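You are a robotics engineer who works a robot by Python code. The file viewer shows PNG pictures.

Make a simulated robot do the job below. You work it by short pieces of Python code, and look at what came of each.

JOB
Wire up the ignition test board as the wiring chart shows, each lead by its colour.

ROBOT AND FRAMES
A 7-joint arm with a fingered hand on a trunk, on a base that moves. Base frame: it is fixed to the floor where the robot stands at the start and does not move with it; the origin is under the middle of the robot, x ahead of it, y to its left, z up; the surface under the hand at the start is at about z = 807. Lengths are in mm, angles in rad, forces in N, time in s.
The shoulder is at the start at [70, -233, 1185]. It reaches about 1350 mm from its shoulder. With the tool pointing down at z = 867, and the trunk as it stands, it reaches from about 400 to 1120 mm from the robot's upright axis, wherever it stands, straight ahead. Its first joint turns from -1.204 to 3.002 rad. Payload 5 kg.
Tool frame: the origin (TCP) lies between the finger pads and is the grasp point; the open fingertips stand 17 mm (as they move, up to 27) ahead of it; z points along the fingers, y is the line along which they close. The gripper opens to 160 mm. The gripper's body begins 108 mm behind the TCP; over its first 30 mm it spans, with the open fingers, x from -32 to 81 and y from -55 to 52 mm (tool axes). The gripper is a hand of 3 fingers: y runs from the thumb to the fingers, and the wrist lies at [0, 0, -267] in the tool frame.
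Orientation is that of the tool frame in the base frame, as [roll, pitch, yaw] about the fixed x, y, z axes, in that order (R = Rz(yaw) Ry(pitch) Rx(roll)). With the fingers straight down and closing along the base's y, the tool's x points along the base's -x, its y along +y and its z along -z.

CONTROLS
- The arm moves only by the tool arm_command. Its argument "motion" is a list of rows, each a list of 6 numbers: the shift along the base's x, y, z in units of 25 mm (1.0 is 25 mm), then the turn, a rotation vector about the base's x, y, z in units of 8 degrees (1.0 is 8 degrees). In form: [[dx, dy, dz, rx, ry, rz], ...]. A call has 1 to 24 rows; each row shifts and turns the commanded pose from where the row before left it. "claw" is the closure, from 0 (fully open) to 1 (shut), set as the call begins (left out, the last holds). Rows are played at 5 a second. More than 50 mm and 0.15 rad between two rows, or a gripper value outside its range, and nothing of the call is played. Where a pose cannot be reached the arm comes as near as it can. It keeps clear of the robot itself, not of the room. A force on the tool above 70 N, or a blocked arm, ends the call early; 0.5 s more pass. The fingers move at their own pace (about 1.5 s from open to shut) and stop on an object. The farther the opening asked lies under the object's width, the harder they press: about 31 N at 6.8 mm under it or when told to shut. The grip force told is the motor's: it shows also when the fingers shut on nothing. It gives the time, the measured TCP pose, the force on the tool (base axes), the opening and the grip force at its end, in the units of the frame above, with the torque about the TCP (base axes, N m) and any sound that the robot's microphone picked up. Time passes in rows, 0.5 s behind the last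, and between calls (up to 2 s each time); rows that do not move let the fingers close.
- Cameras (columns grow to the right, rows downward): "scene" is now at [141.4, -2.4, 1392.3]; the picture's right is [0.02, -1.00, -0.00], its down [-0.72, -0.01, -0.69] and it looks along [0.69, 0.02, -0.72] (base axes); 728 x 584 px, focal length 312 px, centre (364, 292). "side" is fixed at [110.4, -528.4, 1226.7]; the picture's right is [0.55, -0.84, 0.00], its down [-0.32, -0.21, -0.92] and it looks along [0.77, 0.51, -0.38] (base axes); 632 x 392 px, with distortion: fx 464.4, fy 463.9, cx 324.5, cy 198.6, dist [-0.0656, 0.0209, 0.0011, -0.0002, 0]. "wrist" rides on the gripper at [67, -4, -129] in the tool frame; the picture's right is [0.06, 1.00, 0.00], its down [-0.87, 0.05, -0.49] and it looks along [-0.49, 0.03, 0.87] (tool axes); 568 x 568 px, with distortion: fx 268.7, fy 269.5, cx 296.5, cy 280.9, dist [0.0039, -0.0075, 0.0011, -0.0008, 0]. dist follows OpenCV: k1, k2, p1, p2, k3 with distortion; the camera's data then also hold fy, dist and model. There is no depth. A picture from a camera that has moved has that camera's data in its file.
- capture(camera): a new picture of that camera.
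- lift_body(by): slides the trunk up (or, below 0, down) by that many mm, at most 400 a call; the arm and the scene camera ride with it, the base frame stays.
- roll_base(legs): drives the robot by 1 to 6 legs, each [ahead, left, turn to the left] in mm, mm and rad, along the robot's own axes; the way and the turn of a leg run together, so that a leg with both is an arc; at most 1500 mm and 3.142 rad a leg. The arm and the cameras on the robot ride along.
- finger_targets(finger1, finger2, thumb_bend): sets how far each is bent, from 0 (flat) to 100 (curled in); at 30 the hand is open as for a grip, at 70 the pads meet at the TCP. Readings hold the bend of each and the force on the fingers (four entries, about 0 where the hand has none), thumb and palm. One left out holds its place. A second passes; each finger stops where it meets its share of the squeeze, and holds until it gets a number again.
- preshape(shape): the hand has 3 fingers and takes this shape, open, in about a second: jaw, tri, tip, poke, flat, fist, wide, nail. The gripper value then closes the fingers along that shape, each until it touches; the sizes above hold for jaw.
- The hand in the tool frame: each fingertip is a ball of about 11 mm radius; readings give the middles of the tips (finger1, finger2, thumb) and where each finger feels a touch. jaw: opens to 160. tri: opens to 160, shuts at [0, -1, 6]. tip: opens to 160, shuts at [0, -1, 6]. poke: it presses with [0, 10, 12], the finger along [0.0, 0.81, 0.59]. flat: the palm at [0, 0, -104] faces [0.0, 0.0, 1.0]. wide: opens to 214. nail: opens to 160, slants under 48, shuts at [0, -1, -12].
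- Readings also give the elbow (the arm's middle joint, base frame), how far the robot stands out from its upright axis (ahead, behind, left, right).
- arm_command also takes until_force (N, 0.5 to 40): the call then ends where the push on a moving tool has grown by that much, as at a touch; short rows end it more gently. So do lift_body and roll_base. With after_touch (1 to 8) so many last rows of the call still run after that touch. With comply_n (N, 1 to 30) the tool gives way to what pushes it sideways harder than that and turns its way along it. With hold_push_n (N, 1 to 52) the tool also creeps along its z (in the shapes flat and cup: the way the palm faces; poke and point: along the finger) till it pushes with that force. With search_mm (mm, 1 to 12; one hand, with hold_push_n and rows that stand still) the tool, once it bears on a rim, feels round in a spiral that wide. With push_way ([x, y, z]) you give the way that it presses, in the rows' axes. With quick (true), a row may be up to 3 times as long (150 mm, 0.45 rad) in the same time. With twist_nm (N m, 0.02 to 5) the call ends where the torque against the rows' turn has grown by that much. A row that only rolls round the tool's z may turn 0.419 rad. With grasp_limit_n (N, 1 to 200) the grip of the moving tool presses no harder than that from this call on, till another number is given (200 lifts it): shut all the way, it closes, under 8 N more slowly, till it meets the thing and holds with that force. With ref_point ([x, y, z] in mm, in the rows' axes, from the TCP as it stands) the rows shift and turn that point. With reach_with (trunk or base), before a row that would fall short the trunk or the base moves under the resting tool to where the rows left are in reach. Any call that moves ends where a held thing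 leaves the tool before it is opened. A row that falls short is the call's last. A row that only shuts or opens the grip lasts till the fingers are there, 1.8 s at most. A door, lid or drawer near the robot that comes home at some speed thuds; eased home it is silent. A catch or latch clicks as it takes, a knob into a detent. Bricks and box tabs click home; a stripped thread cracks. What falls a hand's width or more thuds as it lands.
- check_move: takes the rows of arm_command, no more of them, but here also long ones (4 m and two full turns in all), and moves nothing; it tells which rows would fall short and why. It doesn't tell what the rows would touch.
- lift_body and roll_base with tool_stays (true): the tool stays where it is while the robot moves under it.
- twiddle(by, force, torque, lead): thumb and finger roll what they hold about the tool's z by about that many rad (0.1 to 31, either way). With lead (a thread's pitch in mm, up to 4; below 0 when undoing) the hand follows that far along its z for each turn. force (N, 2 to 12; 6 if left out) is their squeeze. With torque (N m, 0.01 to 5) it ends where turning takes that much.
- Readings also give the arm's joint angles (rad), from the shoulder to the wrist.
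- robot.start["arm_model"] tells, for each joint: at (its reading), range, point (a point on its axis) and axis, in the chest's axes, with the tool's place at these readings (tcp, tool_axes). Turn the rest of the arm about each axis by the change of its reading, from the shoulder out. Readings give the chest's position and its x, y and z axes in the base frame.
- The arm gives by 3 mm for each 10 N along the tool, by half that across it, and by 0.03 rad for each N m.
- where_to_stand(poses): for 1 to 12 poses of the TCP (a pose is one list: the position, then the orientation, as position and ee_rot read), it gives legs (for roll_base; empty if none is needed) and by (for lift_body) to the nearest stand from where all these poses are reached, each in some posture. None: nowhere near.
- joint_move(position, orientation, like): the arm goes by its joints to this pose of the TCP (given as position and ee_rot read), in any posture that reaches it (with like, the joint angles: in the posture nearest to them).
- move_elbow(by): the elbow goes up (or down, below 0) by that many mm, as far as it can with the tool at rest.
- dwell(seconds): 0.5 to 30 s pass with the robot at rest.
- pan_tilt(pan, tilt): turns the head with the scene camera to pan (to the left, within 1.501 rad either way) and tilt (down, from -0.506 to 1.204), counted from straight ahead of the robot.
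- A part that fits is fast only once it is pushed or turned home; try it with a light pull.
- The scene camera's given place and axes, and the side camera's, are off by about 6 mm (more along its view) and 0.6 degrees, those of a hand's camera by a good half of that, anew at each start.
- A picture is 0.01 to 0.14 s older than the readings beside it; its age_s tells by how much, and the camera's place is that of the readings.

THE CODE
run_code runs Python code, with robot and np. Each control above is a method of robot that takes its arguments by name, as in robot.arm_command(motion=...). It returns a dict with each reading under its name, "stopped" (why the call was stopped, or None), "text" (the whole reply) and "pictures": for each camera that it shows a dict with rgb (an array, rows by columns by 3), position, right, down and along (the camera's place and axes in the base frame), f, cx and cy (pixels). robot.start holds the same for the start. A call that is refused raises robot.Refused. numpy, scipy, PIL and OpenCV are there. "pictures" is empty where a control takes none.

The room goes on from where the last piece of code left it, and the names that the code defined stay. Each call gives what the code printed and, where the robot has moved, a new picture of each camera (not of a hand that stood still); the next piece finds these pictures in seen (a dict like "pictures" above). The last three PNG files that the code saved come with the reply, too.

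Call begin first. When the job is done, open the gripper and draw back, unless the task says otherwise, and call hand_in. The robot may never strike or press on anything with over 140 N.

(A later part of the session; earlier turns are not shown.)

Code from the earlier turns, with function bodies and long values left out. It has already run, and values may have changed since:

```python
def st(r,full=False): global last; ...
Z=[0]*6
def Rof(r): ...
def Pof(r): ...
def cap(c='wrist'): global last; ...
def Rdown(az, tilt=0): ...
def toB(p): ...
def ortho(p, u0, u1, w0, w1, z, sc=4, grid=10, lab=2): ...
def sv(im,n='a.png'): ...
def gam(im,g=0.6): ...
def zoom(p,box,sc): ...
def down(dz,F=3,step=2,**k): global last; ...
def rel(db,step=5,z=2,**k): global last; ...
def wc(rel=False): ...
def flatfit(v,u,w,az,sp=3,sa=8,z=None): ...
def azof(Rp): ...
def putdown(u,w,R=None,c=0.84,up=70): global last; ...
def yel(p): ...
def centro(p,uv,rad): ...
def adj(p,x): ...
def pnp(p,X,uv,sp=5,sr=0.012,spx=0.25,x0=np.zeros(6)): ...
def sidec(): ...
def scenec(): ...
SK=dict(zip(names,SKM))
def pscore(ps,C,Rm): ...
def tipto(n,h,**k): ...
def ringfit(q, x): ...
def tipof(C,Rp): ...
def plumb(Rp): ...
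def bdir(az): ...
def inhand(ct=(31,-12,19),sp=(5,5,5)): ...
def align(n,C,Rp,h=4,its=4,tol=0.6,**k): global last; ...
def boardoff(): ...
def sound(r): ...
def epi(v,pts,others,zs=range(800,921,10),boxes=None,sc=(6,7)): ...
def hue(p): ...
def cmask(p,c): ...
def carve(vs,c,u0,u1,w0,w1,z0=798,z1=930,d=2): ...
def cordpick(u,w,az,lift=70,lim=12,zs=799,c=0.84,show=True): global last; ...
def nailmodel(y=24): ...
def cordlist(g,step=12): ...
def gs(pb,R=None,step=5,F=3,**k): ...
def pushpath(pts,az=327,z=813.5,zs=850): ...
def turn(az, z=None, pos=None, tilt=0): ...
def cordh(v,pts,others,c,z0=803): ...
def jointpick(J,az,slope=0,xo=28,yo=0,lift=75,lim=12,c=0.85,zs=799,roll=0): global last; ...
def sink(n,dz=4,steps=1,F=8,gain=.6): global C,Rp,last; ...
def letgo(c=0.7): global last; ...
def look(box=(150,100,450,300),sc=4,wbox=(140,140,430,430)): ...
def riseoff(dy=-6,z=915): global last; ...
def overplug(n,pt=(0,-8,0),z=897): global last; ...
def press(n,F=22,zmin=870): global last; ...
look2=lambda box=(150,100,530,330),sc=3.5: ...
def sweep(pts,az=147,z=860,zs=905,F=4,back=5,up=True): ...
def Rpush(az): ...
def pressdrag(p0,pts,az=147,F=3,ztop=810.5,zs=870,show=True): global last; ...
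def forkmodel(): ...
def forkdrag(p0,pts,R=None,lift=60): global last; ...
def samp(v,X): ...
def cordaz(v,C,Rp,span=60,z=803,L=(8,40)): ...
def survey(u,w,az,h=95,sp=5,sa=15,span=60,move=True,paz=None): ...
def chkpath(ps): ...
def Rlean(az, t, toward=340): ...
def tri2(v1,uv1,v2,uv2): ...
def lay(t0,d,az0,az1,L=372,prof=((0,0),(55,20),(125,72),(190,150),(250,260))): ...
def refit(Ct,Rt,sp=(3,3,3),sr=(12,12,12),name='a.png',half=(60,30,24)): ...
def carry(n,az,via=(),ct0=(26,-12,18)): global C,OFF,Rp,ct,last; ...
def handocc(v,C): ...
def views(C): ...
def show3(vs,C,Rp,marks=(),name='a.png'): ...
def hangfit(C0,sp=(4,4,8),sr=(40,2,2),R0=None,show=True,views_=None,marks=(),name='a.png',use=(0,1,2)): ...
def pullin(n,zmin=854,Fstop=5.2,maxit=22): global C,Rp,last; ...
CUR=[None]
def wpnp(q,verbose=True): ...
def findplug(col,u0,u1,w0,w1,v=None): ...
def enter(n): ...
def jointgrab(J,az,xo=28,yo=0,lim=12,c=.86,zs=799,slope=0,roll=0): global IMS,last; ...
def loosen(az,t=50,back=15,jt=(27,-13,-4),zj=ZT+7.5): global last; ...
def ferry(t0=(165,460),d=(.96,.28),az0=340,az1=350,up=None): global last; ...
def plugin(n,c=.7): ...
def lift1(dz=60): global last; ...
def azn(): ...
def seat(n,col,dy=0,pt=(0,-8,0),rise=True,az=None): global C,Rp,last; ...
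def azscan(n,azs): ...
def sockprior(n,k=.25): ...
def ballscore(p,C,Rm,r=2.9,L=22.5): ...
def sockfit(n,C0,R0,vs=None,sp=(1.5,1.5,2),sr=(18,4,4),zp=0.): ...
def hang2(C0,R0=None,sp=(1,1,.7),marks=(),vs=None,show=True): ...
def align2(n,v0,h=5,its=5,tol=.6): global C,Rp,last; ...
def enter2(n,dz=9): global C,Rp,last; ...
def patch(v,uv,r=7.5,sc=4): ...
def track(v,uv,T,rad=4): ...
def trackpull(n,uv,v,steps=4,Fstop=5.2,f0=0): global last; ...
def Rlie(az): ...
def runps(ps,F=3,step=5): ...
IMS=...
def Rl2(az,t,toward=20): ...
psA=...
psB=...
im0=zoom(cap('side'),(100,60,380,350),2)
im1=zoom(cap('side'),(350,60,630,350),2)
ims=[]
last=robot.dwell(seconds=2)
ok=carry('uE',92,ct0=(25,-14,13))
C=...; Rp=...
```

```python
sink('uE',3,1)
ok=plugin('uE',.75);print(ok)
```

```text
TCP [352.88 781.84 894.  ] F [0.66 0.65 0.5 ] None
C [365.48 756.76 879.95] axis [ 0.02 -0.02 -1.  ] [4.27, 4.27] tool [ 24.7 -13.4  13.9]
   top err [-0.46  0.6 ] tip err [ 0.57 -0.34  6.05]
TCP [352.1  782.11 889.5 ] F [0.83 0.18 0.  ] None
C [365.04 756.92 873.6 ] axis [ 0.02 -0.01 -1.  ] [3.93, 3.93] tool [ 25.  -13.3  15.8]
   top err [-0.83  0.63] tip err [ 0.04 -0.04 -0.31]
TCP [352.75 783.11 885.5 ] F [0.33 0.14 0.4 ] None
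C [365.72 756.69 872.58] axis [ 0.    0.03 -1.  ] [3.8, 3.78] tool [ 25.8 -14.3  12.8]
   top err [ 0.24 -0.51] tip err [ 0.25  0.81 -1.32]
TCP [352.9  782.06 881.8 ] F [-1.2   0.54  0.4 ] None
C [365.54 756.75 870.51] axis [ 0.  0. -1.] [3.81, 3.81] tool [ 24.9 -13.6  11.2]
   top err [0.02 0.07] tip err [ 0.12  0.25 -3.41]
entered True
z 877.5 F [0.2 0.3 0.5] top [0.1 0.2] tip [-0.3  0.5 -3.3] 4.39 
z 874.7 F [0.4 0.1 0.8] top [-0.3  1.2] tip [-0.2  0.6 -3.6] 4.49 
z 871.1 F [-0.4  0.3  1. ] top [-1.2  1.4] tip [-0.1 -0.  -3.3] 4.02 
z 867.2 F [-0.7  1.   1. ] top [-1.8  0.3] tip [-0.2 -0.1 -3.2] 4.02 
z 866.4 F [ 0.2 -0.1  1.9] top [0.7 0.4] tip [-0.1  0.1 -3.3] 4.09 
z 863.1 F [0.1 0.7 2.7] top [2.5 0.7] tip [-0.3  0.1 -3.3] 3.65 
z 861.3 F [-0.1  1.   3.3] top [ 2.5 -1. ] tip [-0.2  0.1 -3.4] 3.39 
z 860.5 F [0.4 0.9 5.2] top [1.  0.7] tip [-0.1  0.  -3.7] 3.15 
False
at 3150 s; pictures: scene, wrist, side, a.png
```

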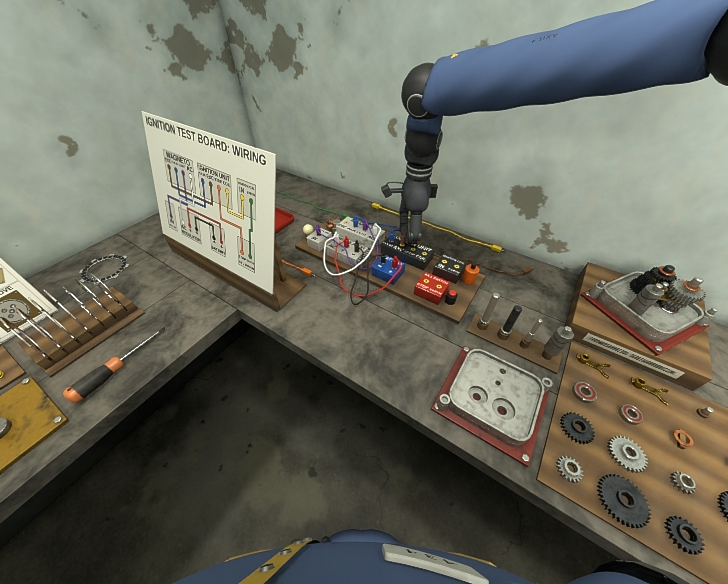

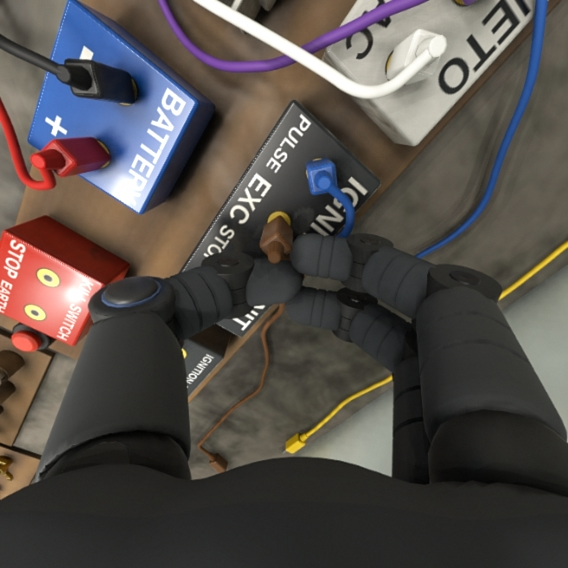

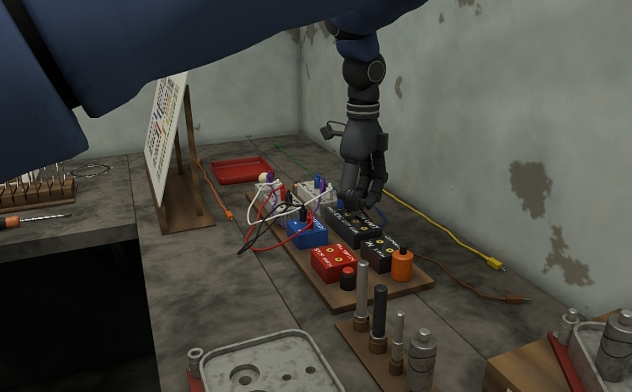

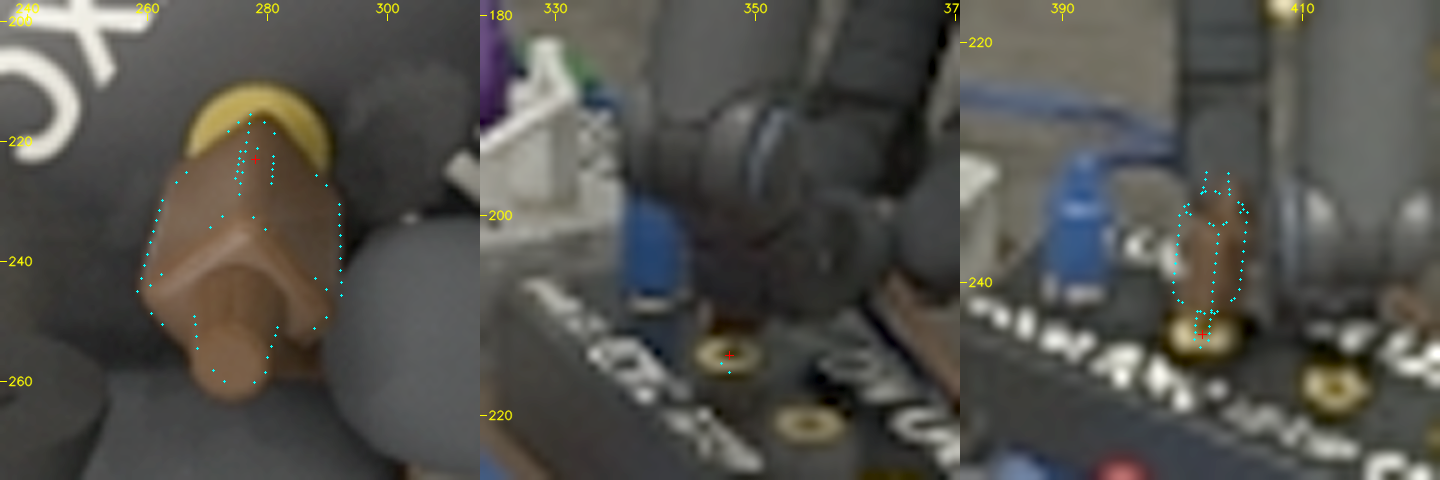

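```python
rel((-1,-.7,0),step=2,z=3)
dep,f=pullin('uE',Fstop=7.5);print(dep,f)
```

```text
z 859.1 F [1.2 1.7 6.6] top [-0.6 -0.2] tip [ 0.4  0.1 -4.8] 3.13 
z 857.6 F [1.1 1.5 9.6] top [-0.3  0.6] tip [-0.1 -0.1 -5.1] 2.86 
5.075338520860441 9.59
at 3154 s; pictures: scene, wrist, side, a.png
```

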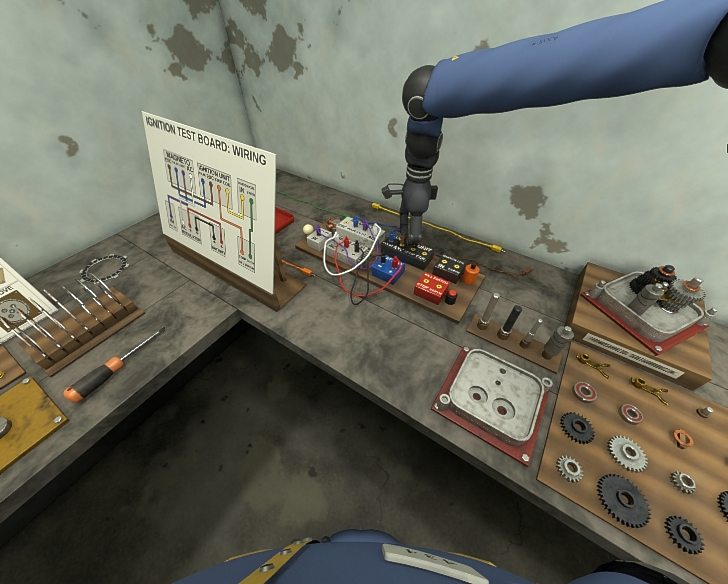

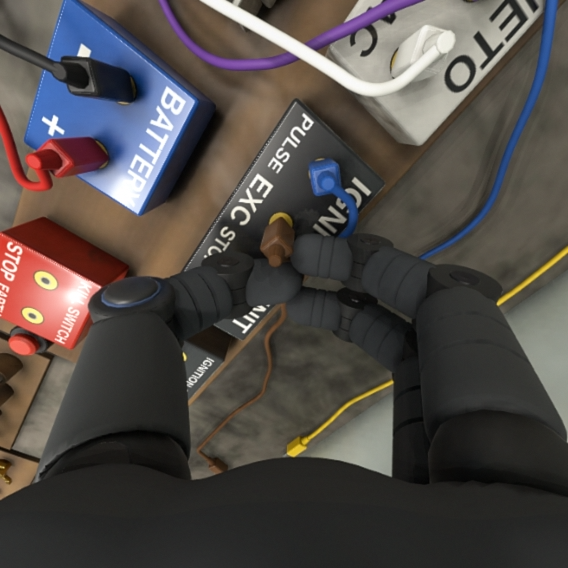

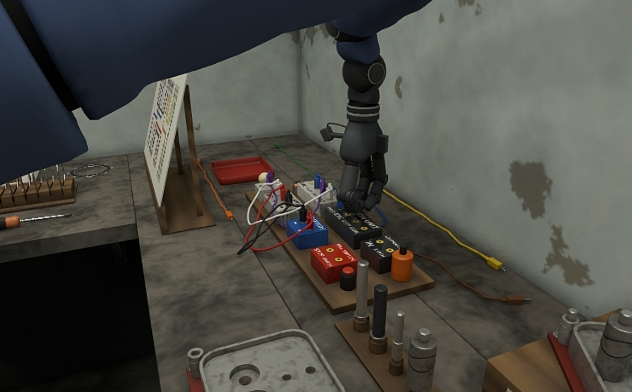

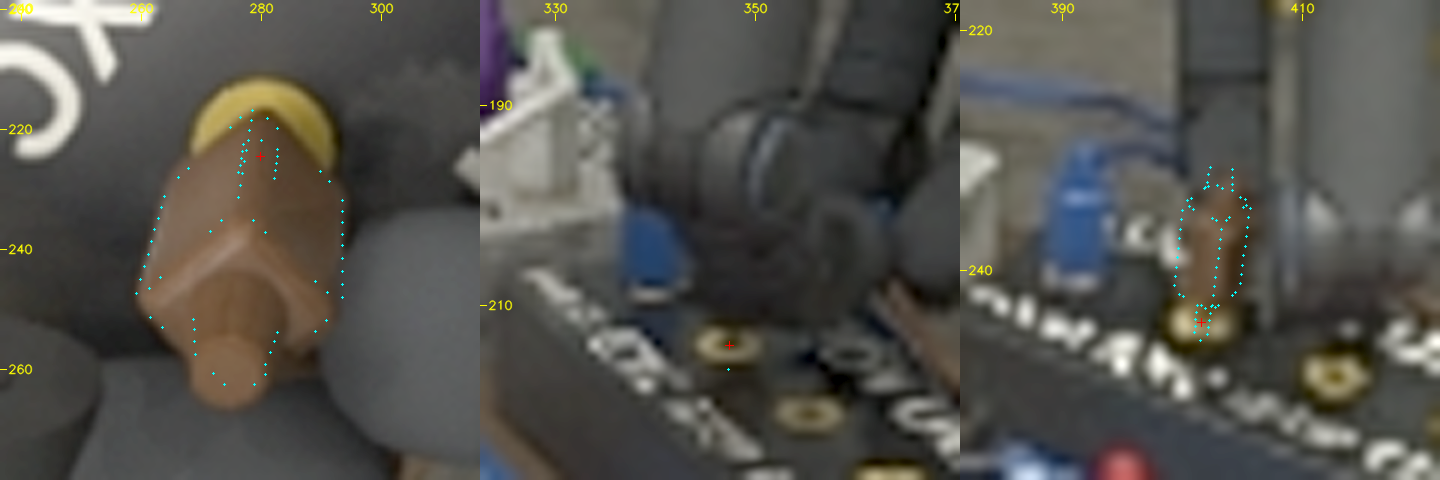

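```python
Rt=Rof(last)
for d in ((0,1.5,0),(1.2,0,0),(0,-2.5,0),(-1.2,1,0)):
    dd=Rt@np.array(d,float)
    last=robot.arm_command(motion=[[*map(float,dd/25),0,0,0]]+[Z]*3,until_force=5)
    C,Rp,vs,scs=sockfit('uE',C,Rp)
    print(d,'z %.1f'%Pof(last)[2],np.round(Rt.T@np.array(last['mean force']),1),'top',toB(C-Rp[:,0]*22.5-SK['uE'])[:2],'tip',toB(C+Rp[:,0]*26.5-SK['uE']),scs,last['finger forces'])
show3(vs,C,Rp,[SK['uE']])
```

```text
(0, 1.5, 0) z 856.9 [ 0.8  0.8 -8.5] top [-0.89  3.09] tip [ 0.39 -0.19 -9.03] [2.8, 2.8] [2.4, 0.0, 0.0, 0.0, 0.7, 0.0]
(1.2, 0, 0) z 856.5 [-1.   0.8 -7.9] top [-0.92  2.07] tip [ 0.22 -0.18 -9.81] [3.04, 3.04] [2.7, 0.0, 0.0, 0.0, 1.8, 0.1]
(0, -2.5, 0) z 854.9 [-0.3  3.5 -8.9] top [-4.15  1.27] tip [  1.96  -1.06 -15.81] [3.37, 3.37] [5.1, 0.0, 0.0, 0.1, 1.8, 0.0]
(-1.2, 1, 0) z 856.1 [ 0.9  3.  -7.6] top [-4.52  2.1 ] tip [  2.2   -1.15 -15.86] [3.5, 3.5] [4.6, 0.0, 0.1, 0.0, 1.3, 0.0]
at 3161 s; pictures: scene, wrist, side, a.png
```

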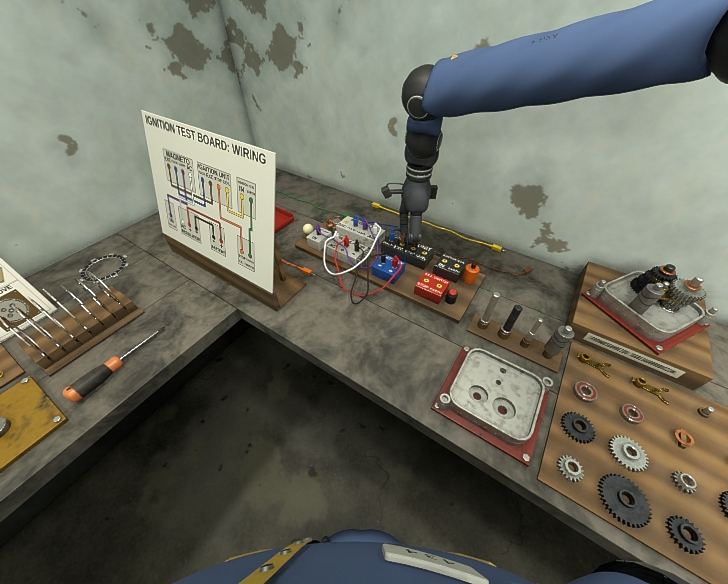

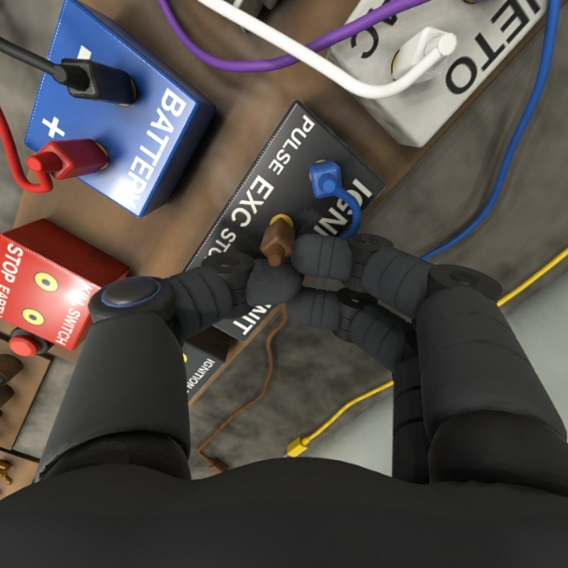

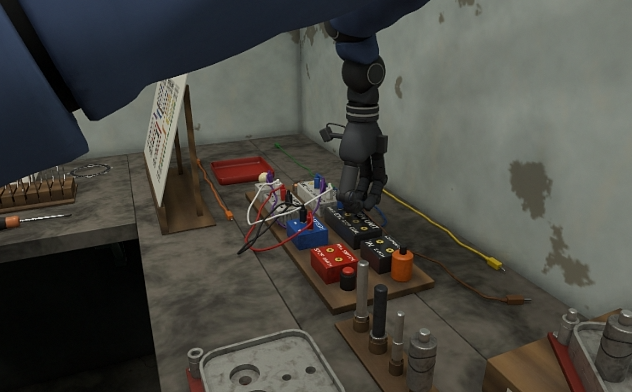

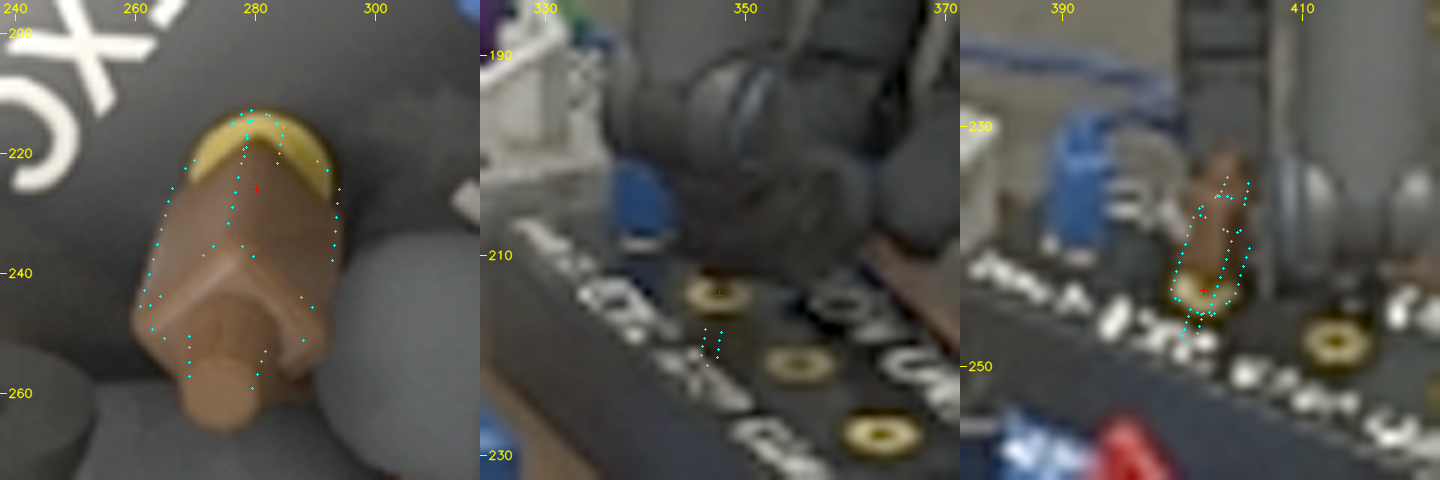

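```python
dd=Rof(last)@np.array([0.3,1.8,0]);last=robot.arm_command(motion=[[*map(float,dd/25),0,0,0]]+[Z]*3,until_force=5);print(np.round(Rof(last).T@np.array(last['mean force']),1))
letgo(.75);sv(gam(zoom(cap(),(170,160,420,400),3),.7),'b.png')
C=SK['uE']+np.array([0,0,19.]);C,Rp,vs,scs=sockfit('uE',C,plumb(Rp),sr=(30,3,3));print(toB(C),toB(Rp[:,0]),scs);show3(vs,C,Rp,[SK['uE']])
```

```text
[ 1.1  0.  -7.2]
t 3162.9 pos [846.9, -125.7, 859.6] rot [3.139, 0.0, 1.604] F [-1.2, 1.5, 3.2] T [0.0, 0.02, 0.01] w 0.0 gf 19.7 stop None
t 3165.3 pos [845.5, -126.1, 857.8] rot [3.138, 0.003, 1.605] F [0.7, 0.0, -0.7] T [-0.03, 0.02, 0.0] w 39.3 gf 0.2 stop None
[[15.2, 30.7, -12.0], [-14.8, 29.9, -12.1], [-0.2, -32.1, -12.8]] [0.0, 0.0, 0.0, 0.1, 0.0, 0.0]
[364.57 757.01 858.72] [ 0.07 -0.05 -1.  ] [3.12, 2.95]
at 3165 s; pictures: scene, wrist, side, b.png, a.png
```

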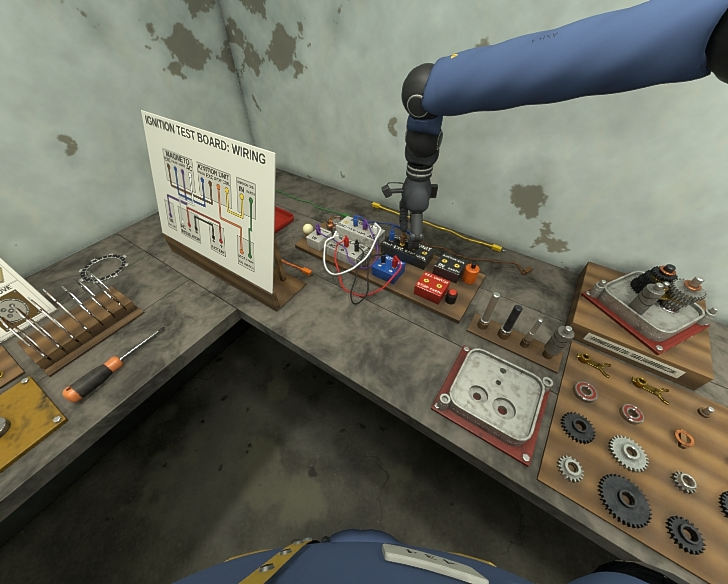

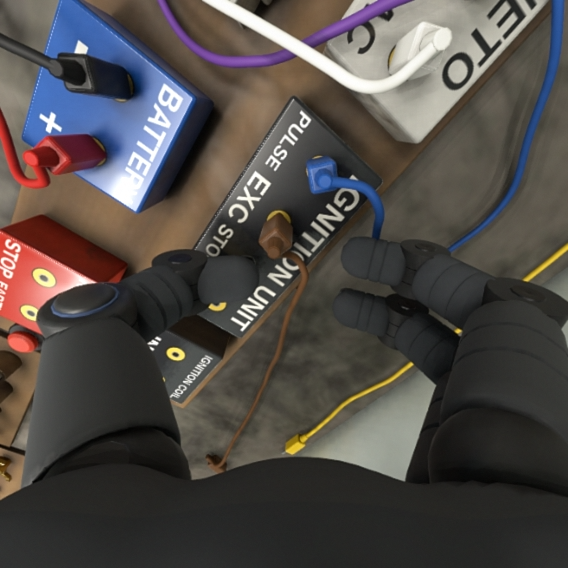

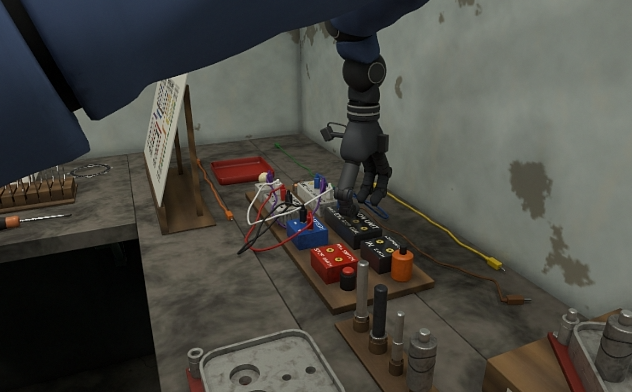

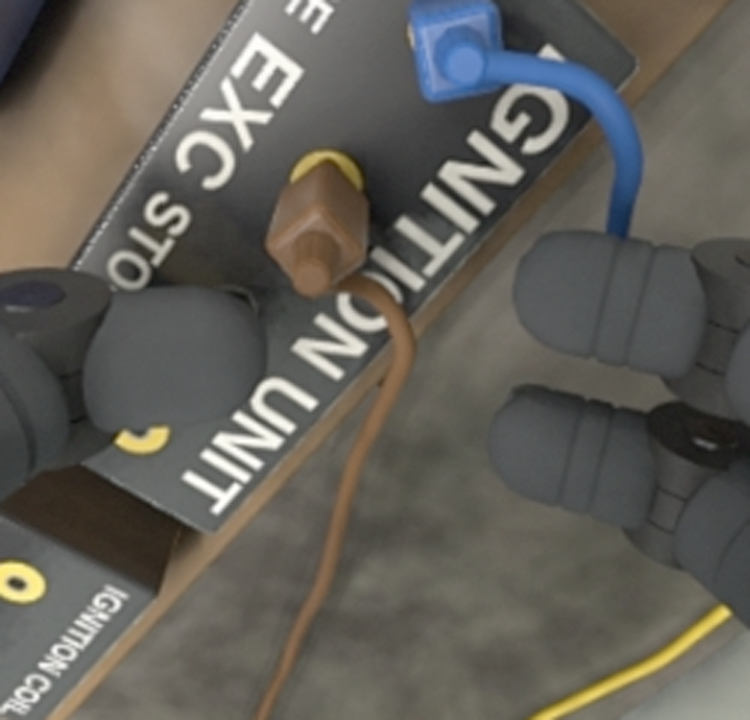

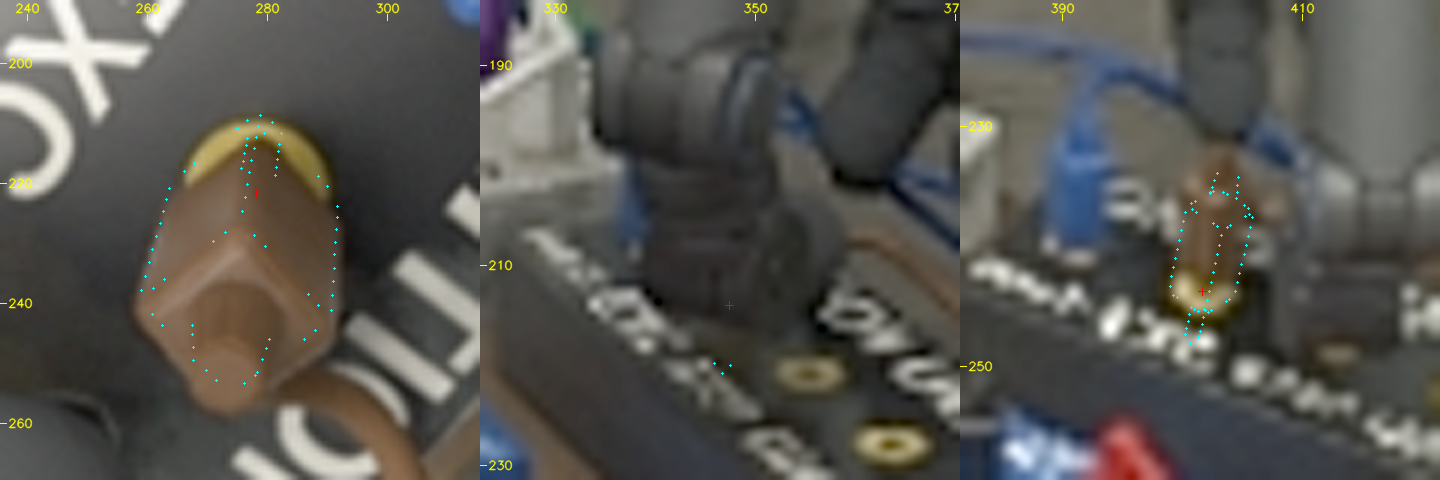

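```python
C=SK['uE']+np.array([0,0,19.]);Rp=plumb(Rp)
seat('uE','brown')
```

```text
t 3169.2 pos [845.2, -127.8, 917.0] rot [-3.135, 0.0, 1.603] F [0.4, 0.2, -0.1] T [0.0, 0.01, 0.05] w 39.3 gf 0.0 stop None
before [364.91 756.99 865.18] [ 0.03 -0.03 -1.  ] [4.08, 3.94]
press az 146.84513455947098 0.3516904061668775
off [-0.08  0.89  0.  ]
err [-0.55 -0.47  0.6 ]
  z 887.0 [-0.03 -0.22  1.  ]  
  z 883.5 [-0.1   1.14  0.4 ]  
  z 882.4 [-0.13 -0.75  0.4 ]  
  z 881.9 [-0.75  0.13  4.3 ]  
  z 880.7 [-0.05 -0.44  8.1 ]  
  z 880.5 [ 0.02  0.58 10.7 ]  
  z 876.6 [-1.75  0.06  8.9 ]  
  z 876.1 [-0.25  0.16 13.  ]  
  z 875.2 [-2.95 -1.42 19.3 ]  
  z 874.8 [-4.   -1.93 22.8 ]  
after [365.43 756.45 858.07] [-0.01 -0.04 -1.  ] [3.72, 3.61]
{'mL': 'purple', 'lIN': 'purple', 'r+': 'red', 'b+': 'red', 'r-': 'black', 'b-': 'black', 'rAC': 'white', 'mAC': 'white', 'mP': 'blue', 'uP': 'blue', 'uE': 'brown'}
at 3196 s; pictures: scene, wrist, side, c.png
```

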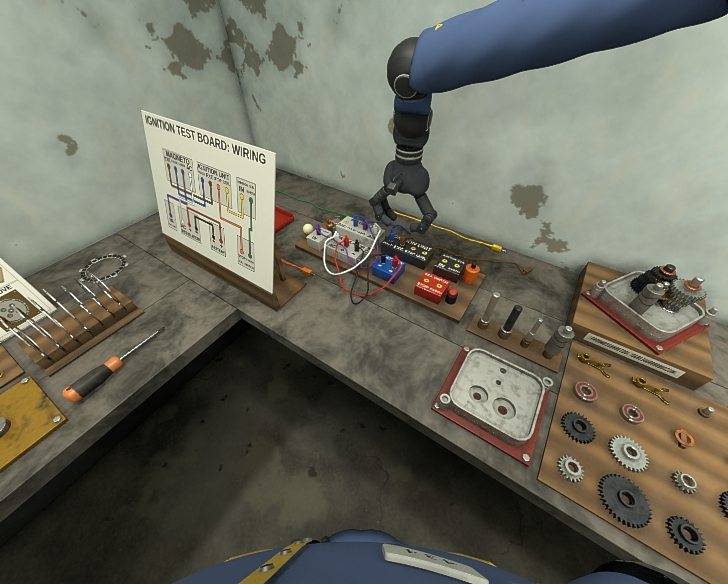

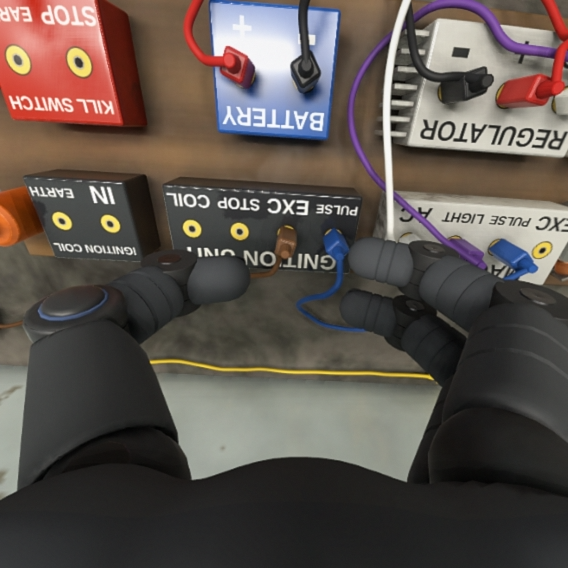

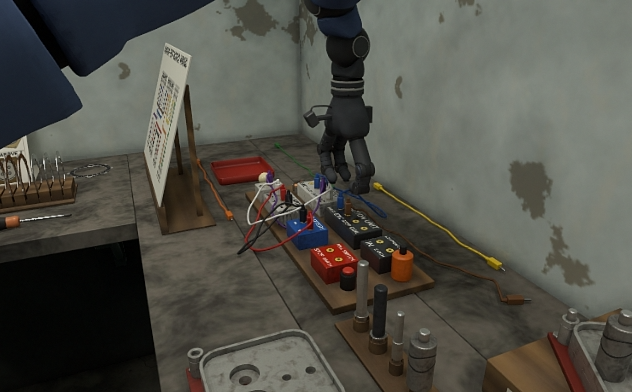

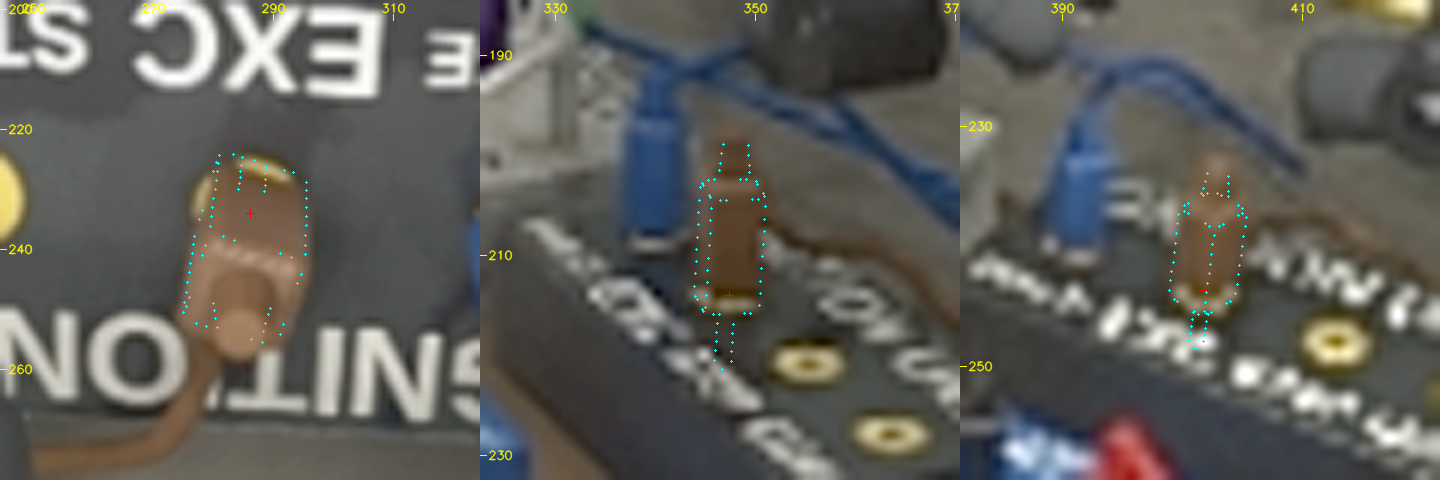

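```python
rel((0,0,45),step=10);last=robot.arm_command(motion=[Z]*4,claw=.86)
gs((200,830,960),Rdown(215),step=15,F=4);gs((115,855,900),Rdown(250),step=10,F=3)
sv(ortho(wpnp(wc(),False),-20,220,790,960,805,4),'b.png')
J,a=survey(60,888,250,sp=10,sa=25,move=False,paz=280)
```

```text
C [ 48.62 891.57 805.85] az 304.3 pitch -0.6 roll 2.9 tip [ 38.43 916.03 806.12] [4.54, 4.54, 4.54]
J [ 57.28 870.8  805.62] cord az 210.1 score 29
at 3213 s; pictures: scene, wrist, side, b.png, a.png
```

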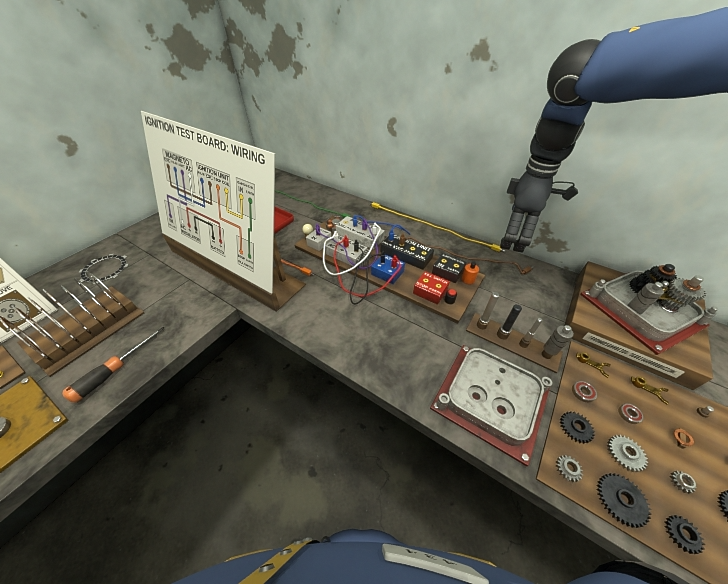

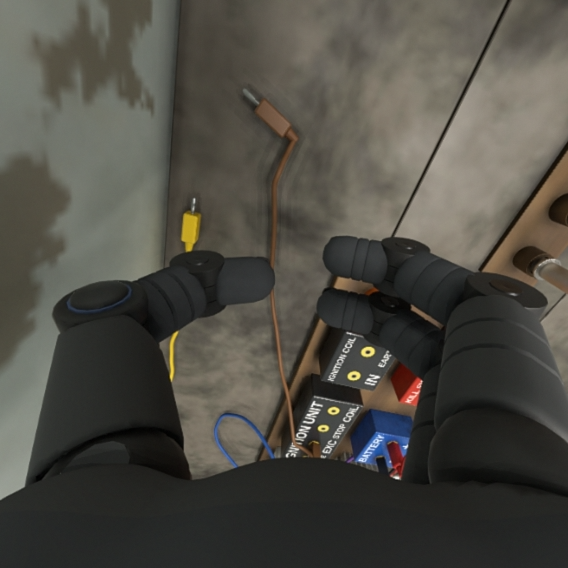

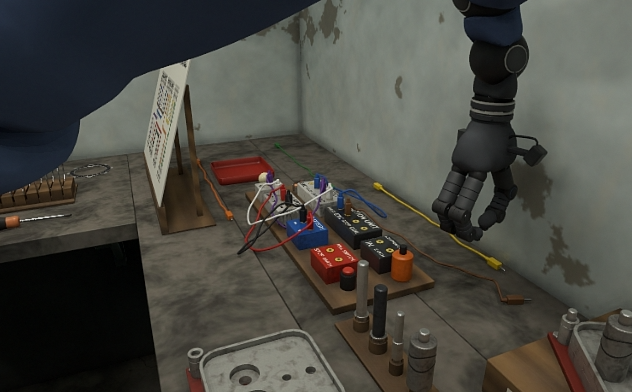

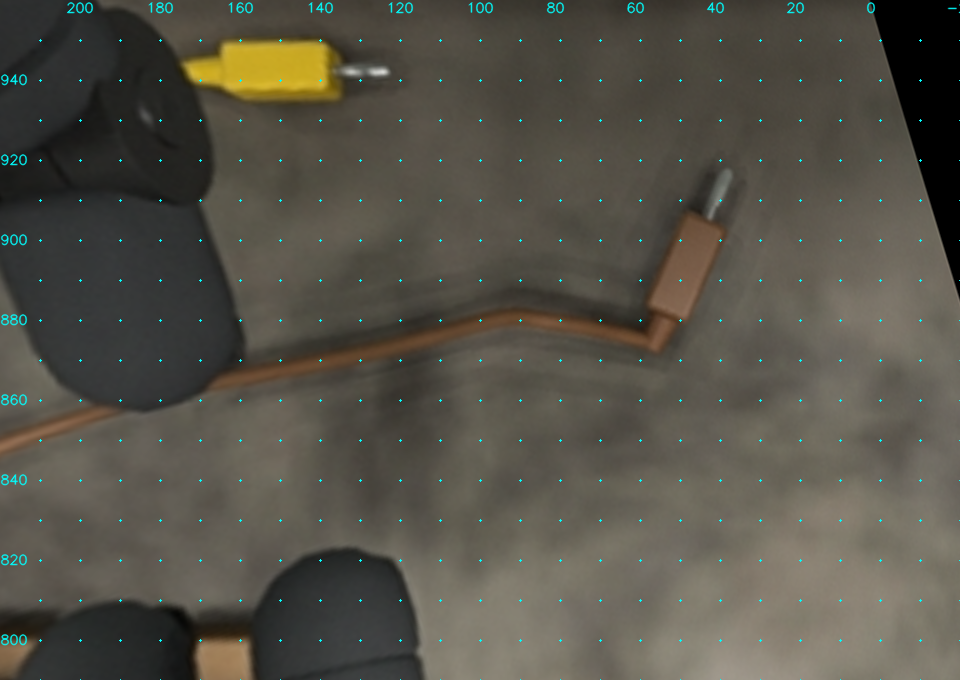

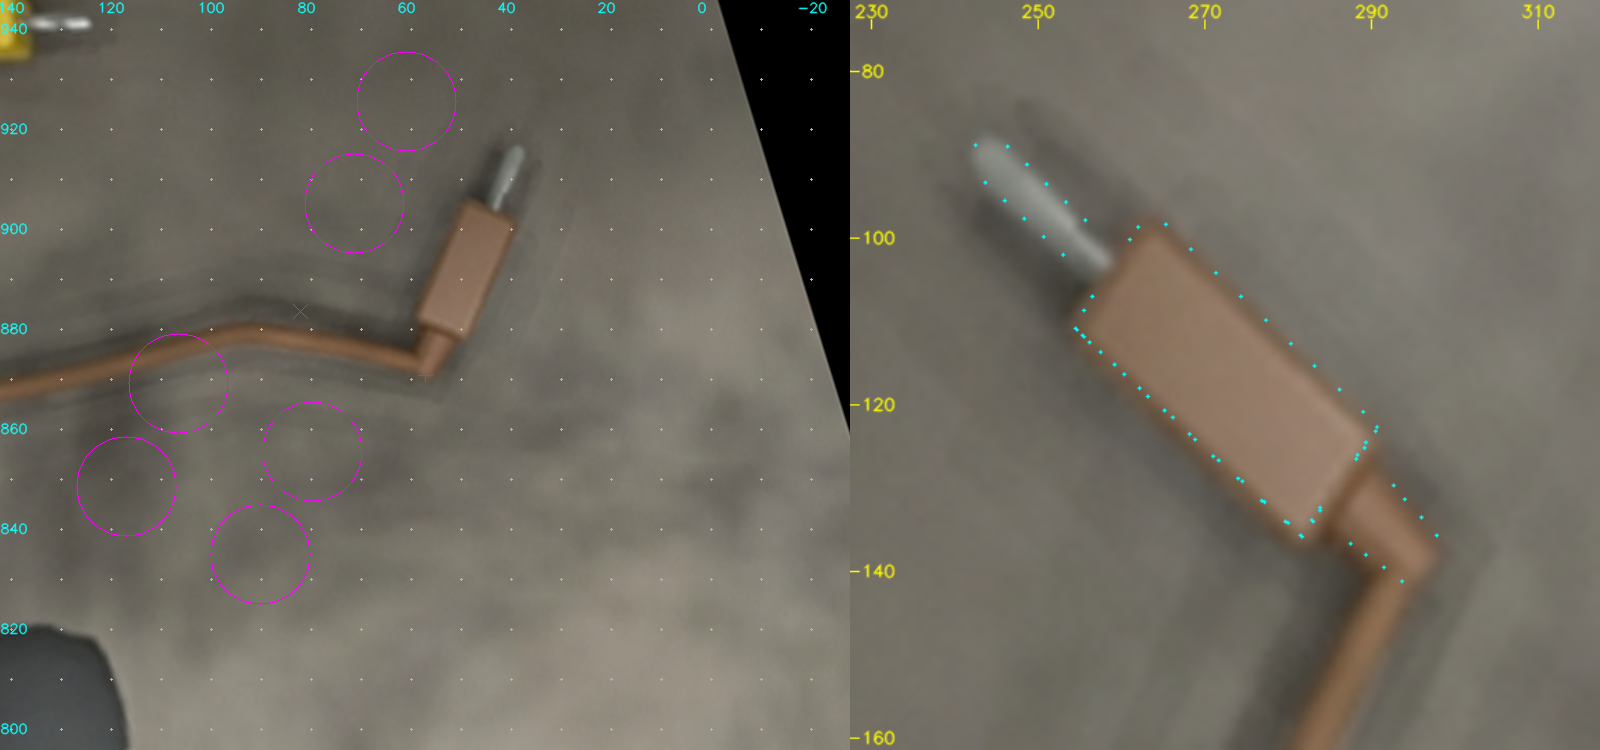

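```python
J=np.array([56.8,872.2,805.6])
z=jointgrab(J,229,yo=0,c=.87);print(z);st(last)
if z<800.6 and not last['stopped']:
    rel((2,-3,8),step=4);rel((20,-15,60),step=5,until_force=3);last=robot.arm_command(motion=[Z]*4,claw=1.0,grasp_limit_n=20);st(last)
    IMS.append(gam(zoom(cap(),(222,150,372,320),3),.7));sv(np.hstack(IMS[-3:]),'b.png')
```

```text
[(8.2, 'wall', 'th1'), (29.3, 'base', 'f2_1'), (55.6, 'coil', 'f2_1')]
t 3222.6 pos [780.5, -405.9, 799.0] rot [3.141, 0.002, -2.285] F [-0.3, -0.1, 0.3] T [0.04, -0.02, -0.02] w 21.4 gf 0.0 stop stopped in row 17: the force on the tool changed by as much as was asked; the commanded pose now lies on the row's line, as far along as the tool got
[0.0, 0.1, 0.0, 0.0, 0.0, 0.1] [[15.6, 2.2, -13.2], [-15.3, 3.0, -13.5], [0.7, -7.5, -14.3]]
799.0
t 3225.1 pos [780.6, -405.4, 798.1] rot [3.141, 0.002, -2.285] F [-0.5, -0.9, 3.9] T [-0.01, 0.04, 0.02] w 0.0 gf 11.8 stop None
t 3230.8 pos [777.7, -378.0, 866.1] rot [3.14, 0.002, -2.285] F [-0.2, 0.5, -0.2] T [-0.02, -0.01, -0.01] w 0.0 gf 19.7 stop None
at 3231 s; pictures: scene, wrist, side, b.png
```

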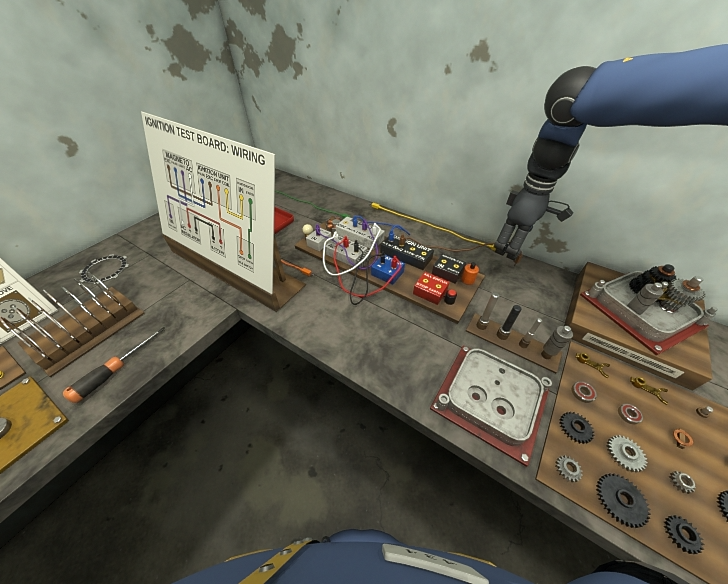

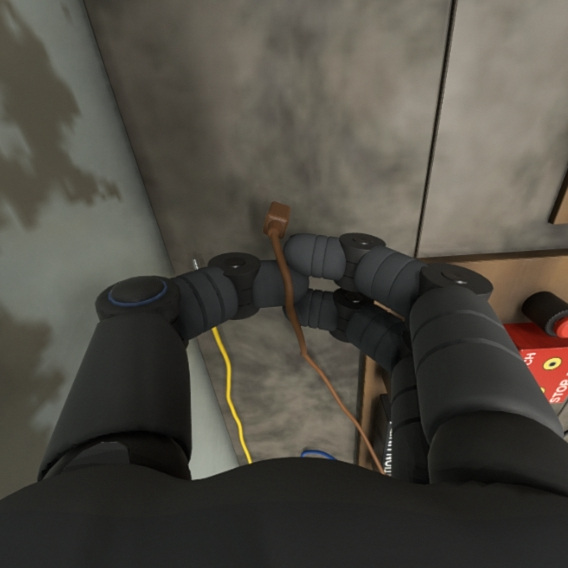

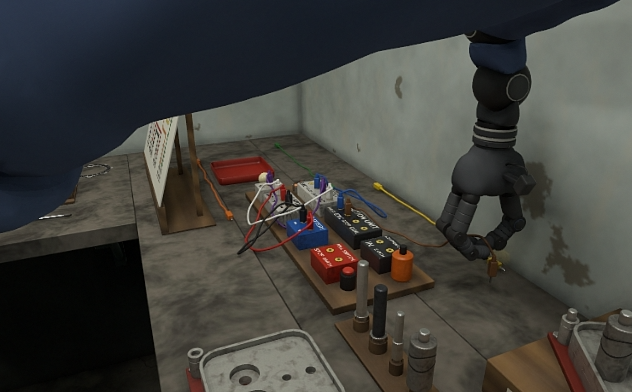

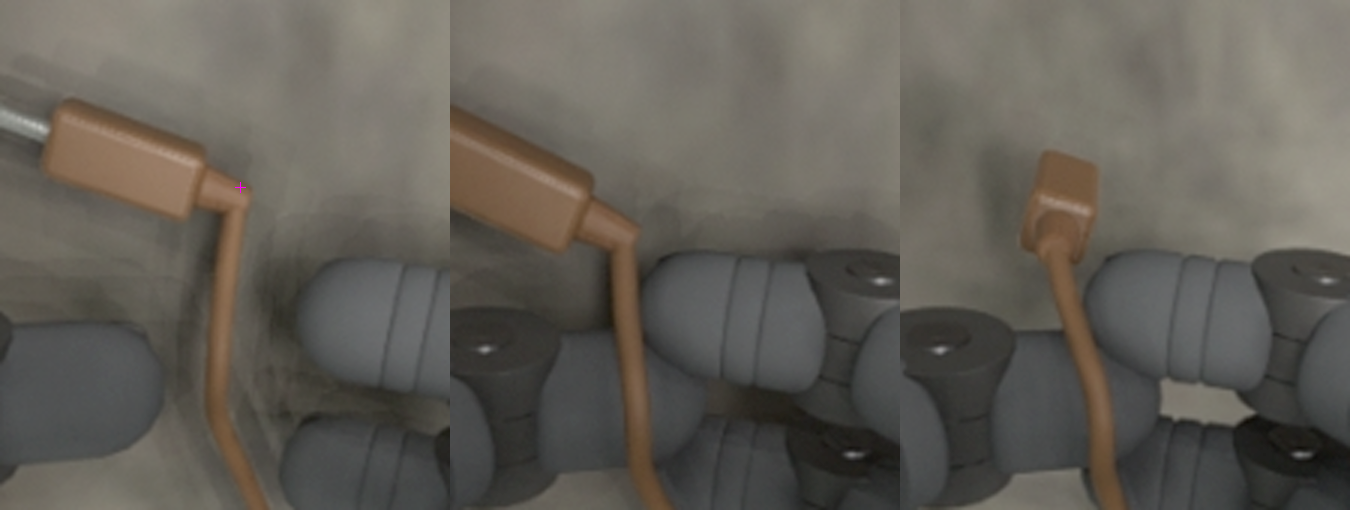

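```python
R=Rdown(237)
gs((100,862,850),R,step=4,F=3);gs((108,864,832),R,step=3,F=3);gs((116,865,808),R,step=3,F=3)
down(14,2.5,1);rel((0,0,1))
last=robot.arm_command(motion=[Z]*6,claw=.82)
im0=gam(zoom(cap(),(200,120,400,360),3),.7)
rel((0,0,45),step=5,until_force=2)
v1=wpnp(wc(),False);s1=sidec()
sv(np.hstack([im0,gam(zoom(v1,(200,120,400,360),3),.7)]),'a.png');sv(gam(zoom(s1,(440,250,560,330),10),.7),'b.png')
```

```text
t 3243.0 pos [788.5, -374.2, 797.9] rot [-3.141, 0.002, -2.141] F [-0.3, 0.1, -0.2] T [0.01, -0.02, 0.01] w 0.0 gf 19.9 stop stopped in row 13: the force on the tool changed by as much as was asked; the commanded pose now lies on the row's line, as far along as the tool got
no rings
(v1, uv1, v2, uv2)
at 3248 s; pictures: scene, wrist, side, a.png, b.png
```

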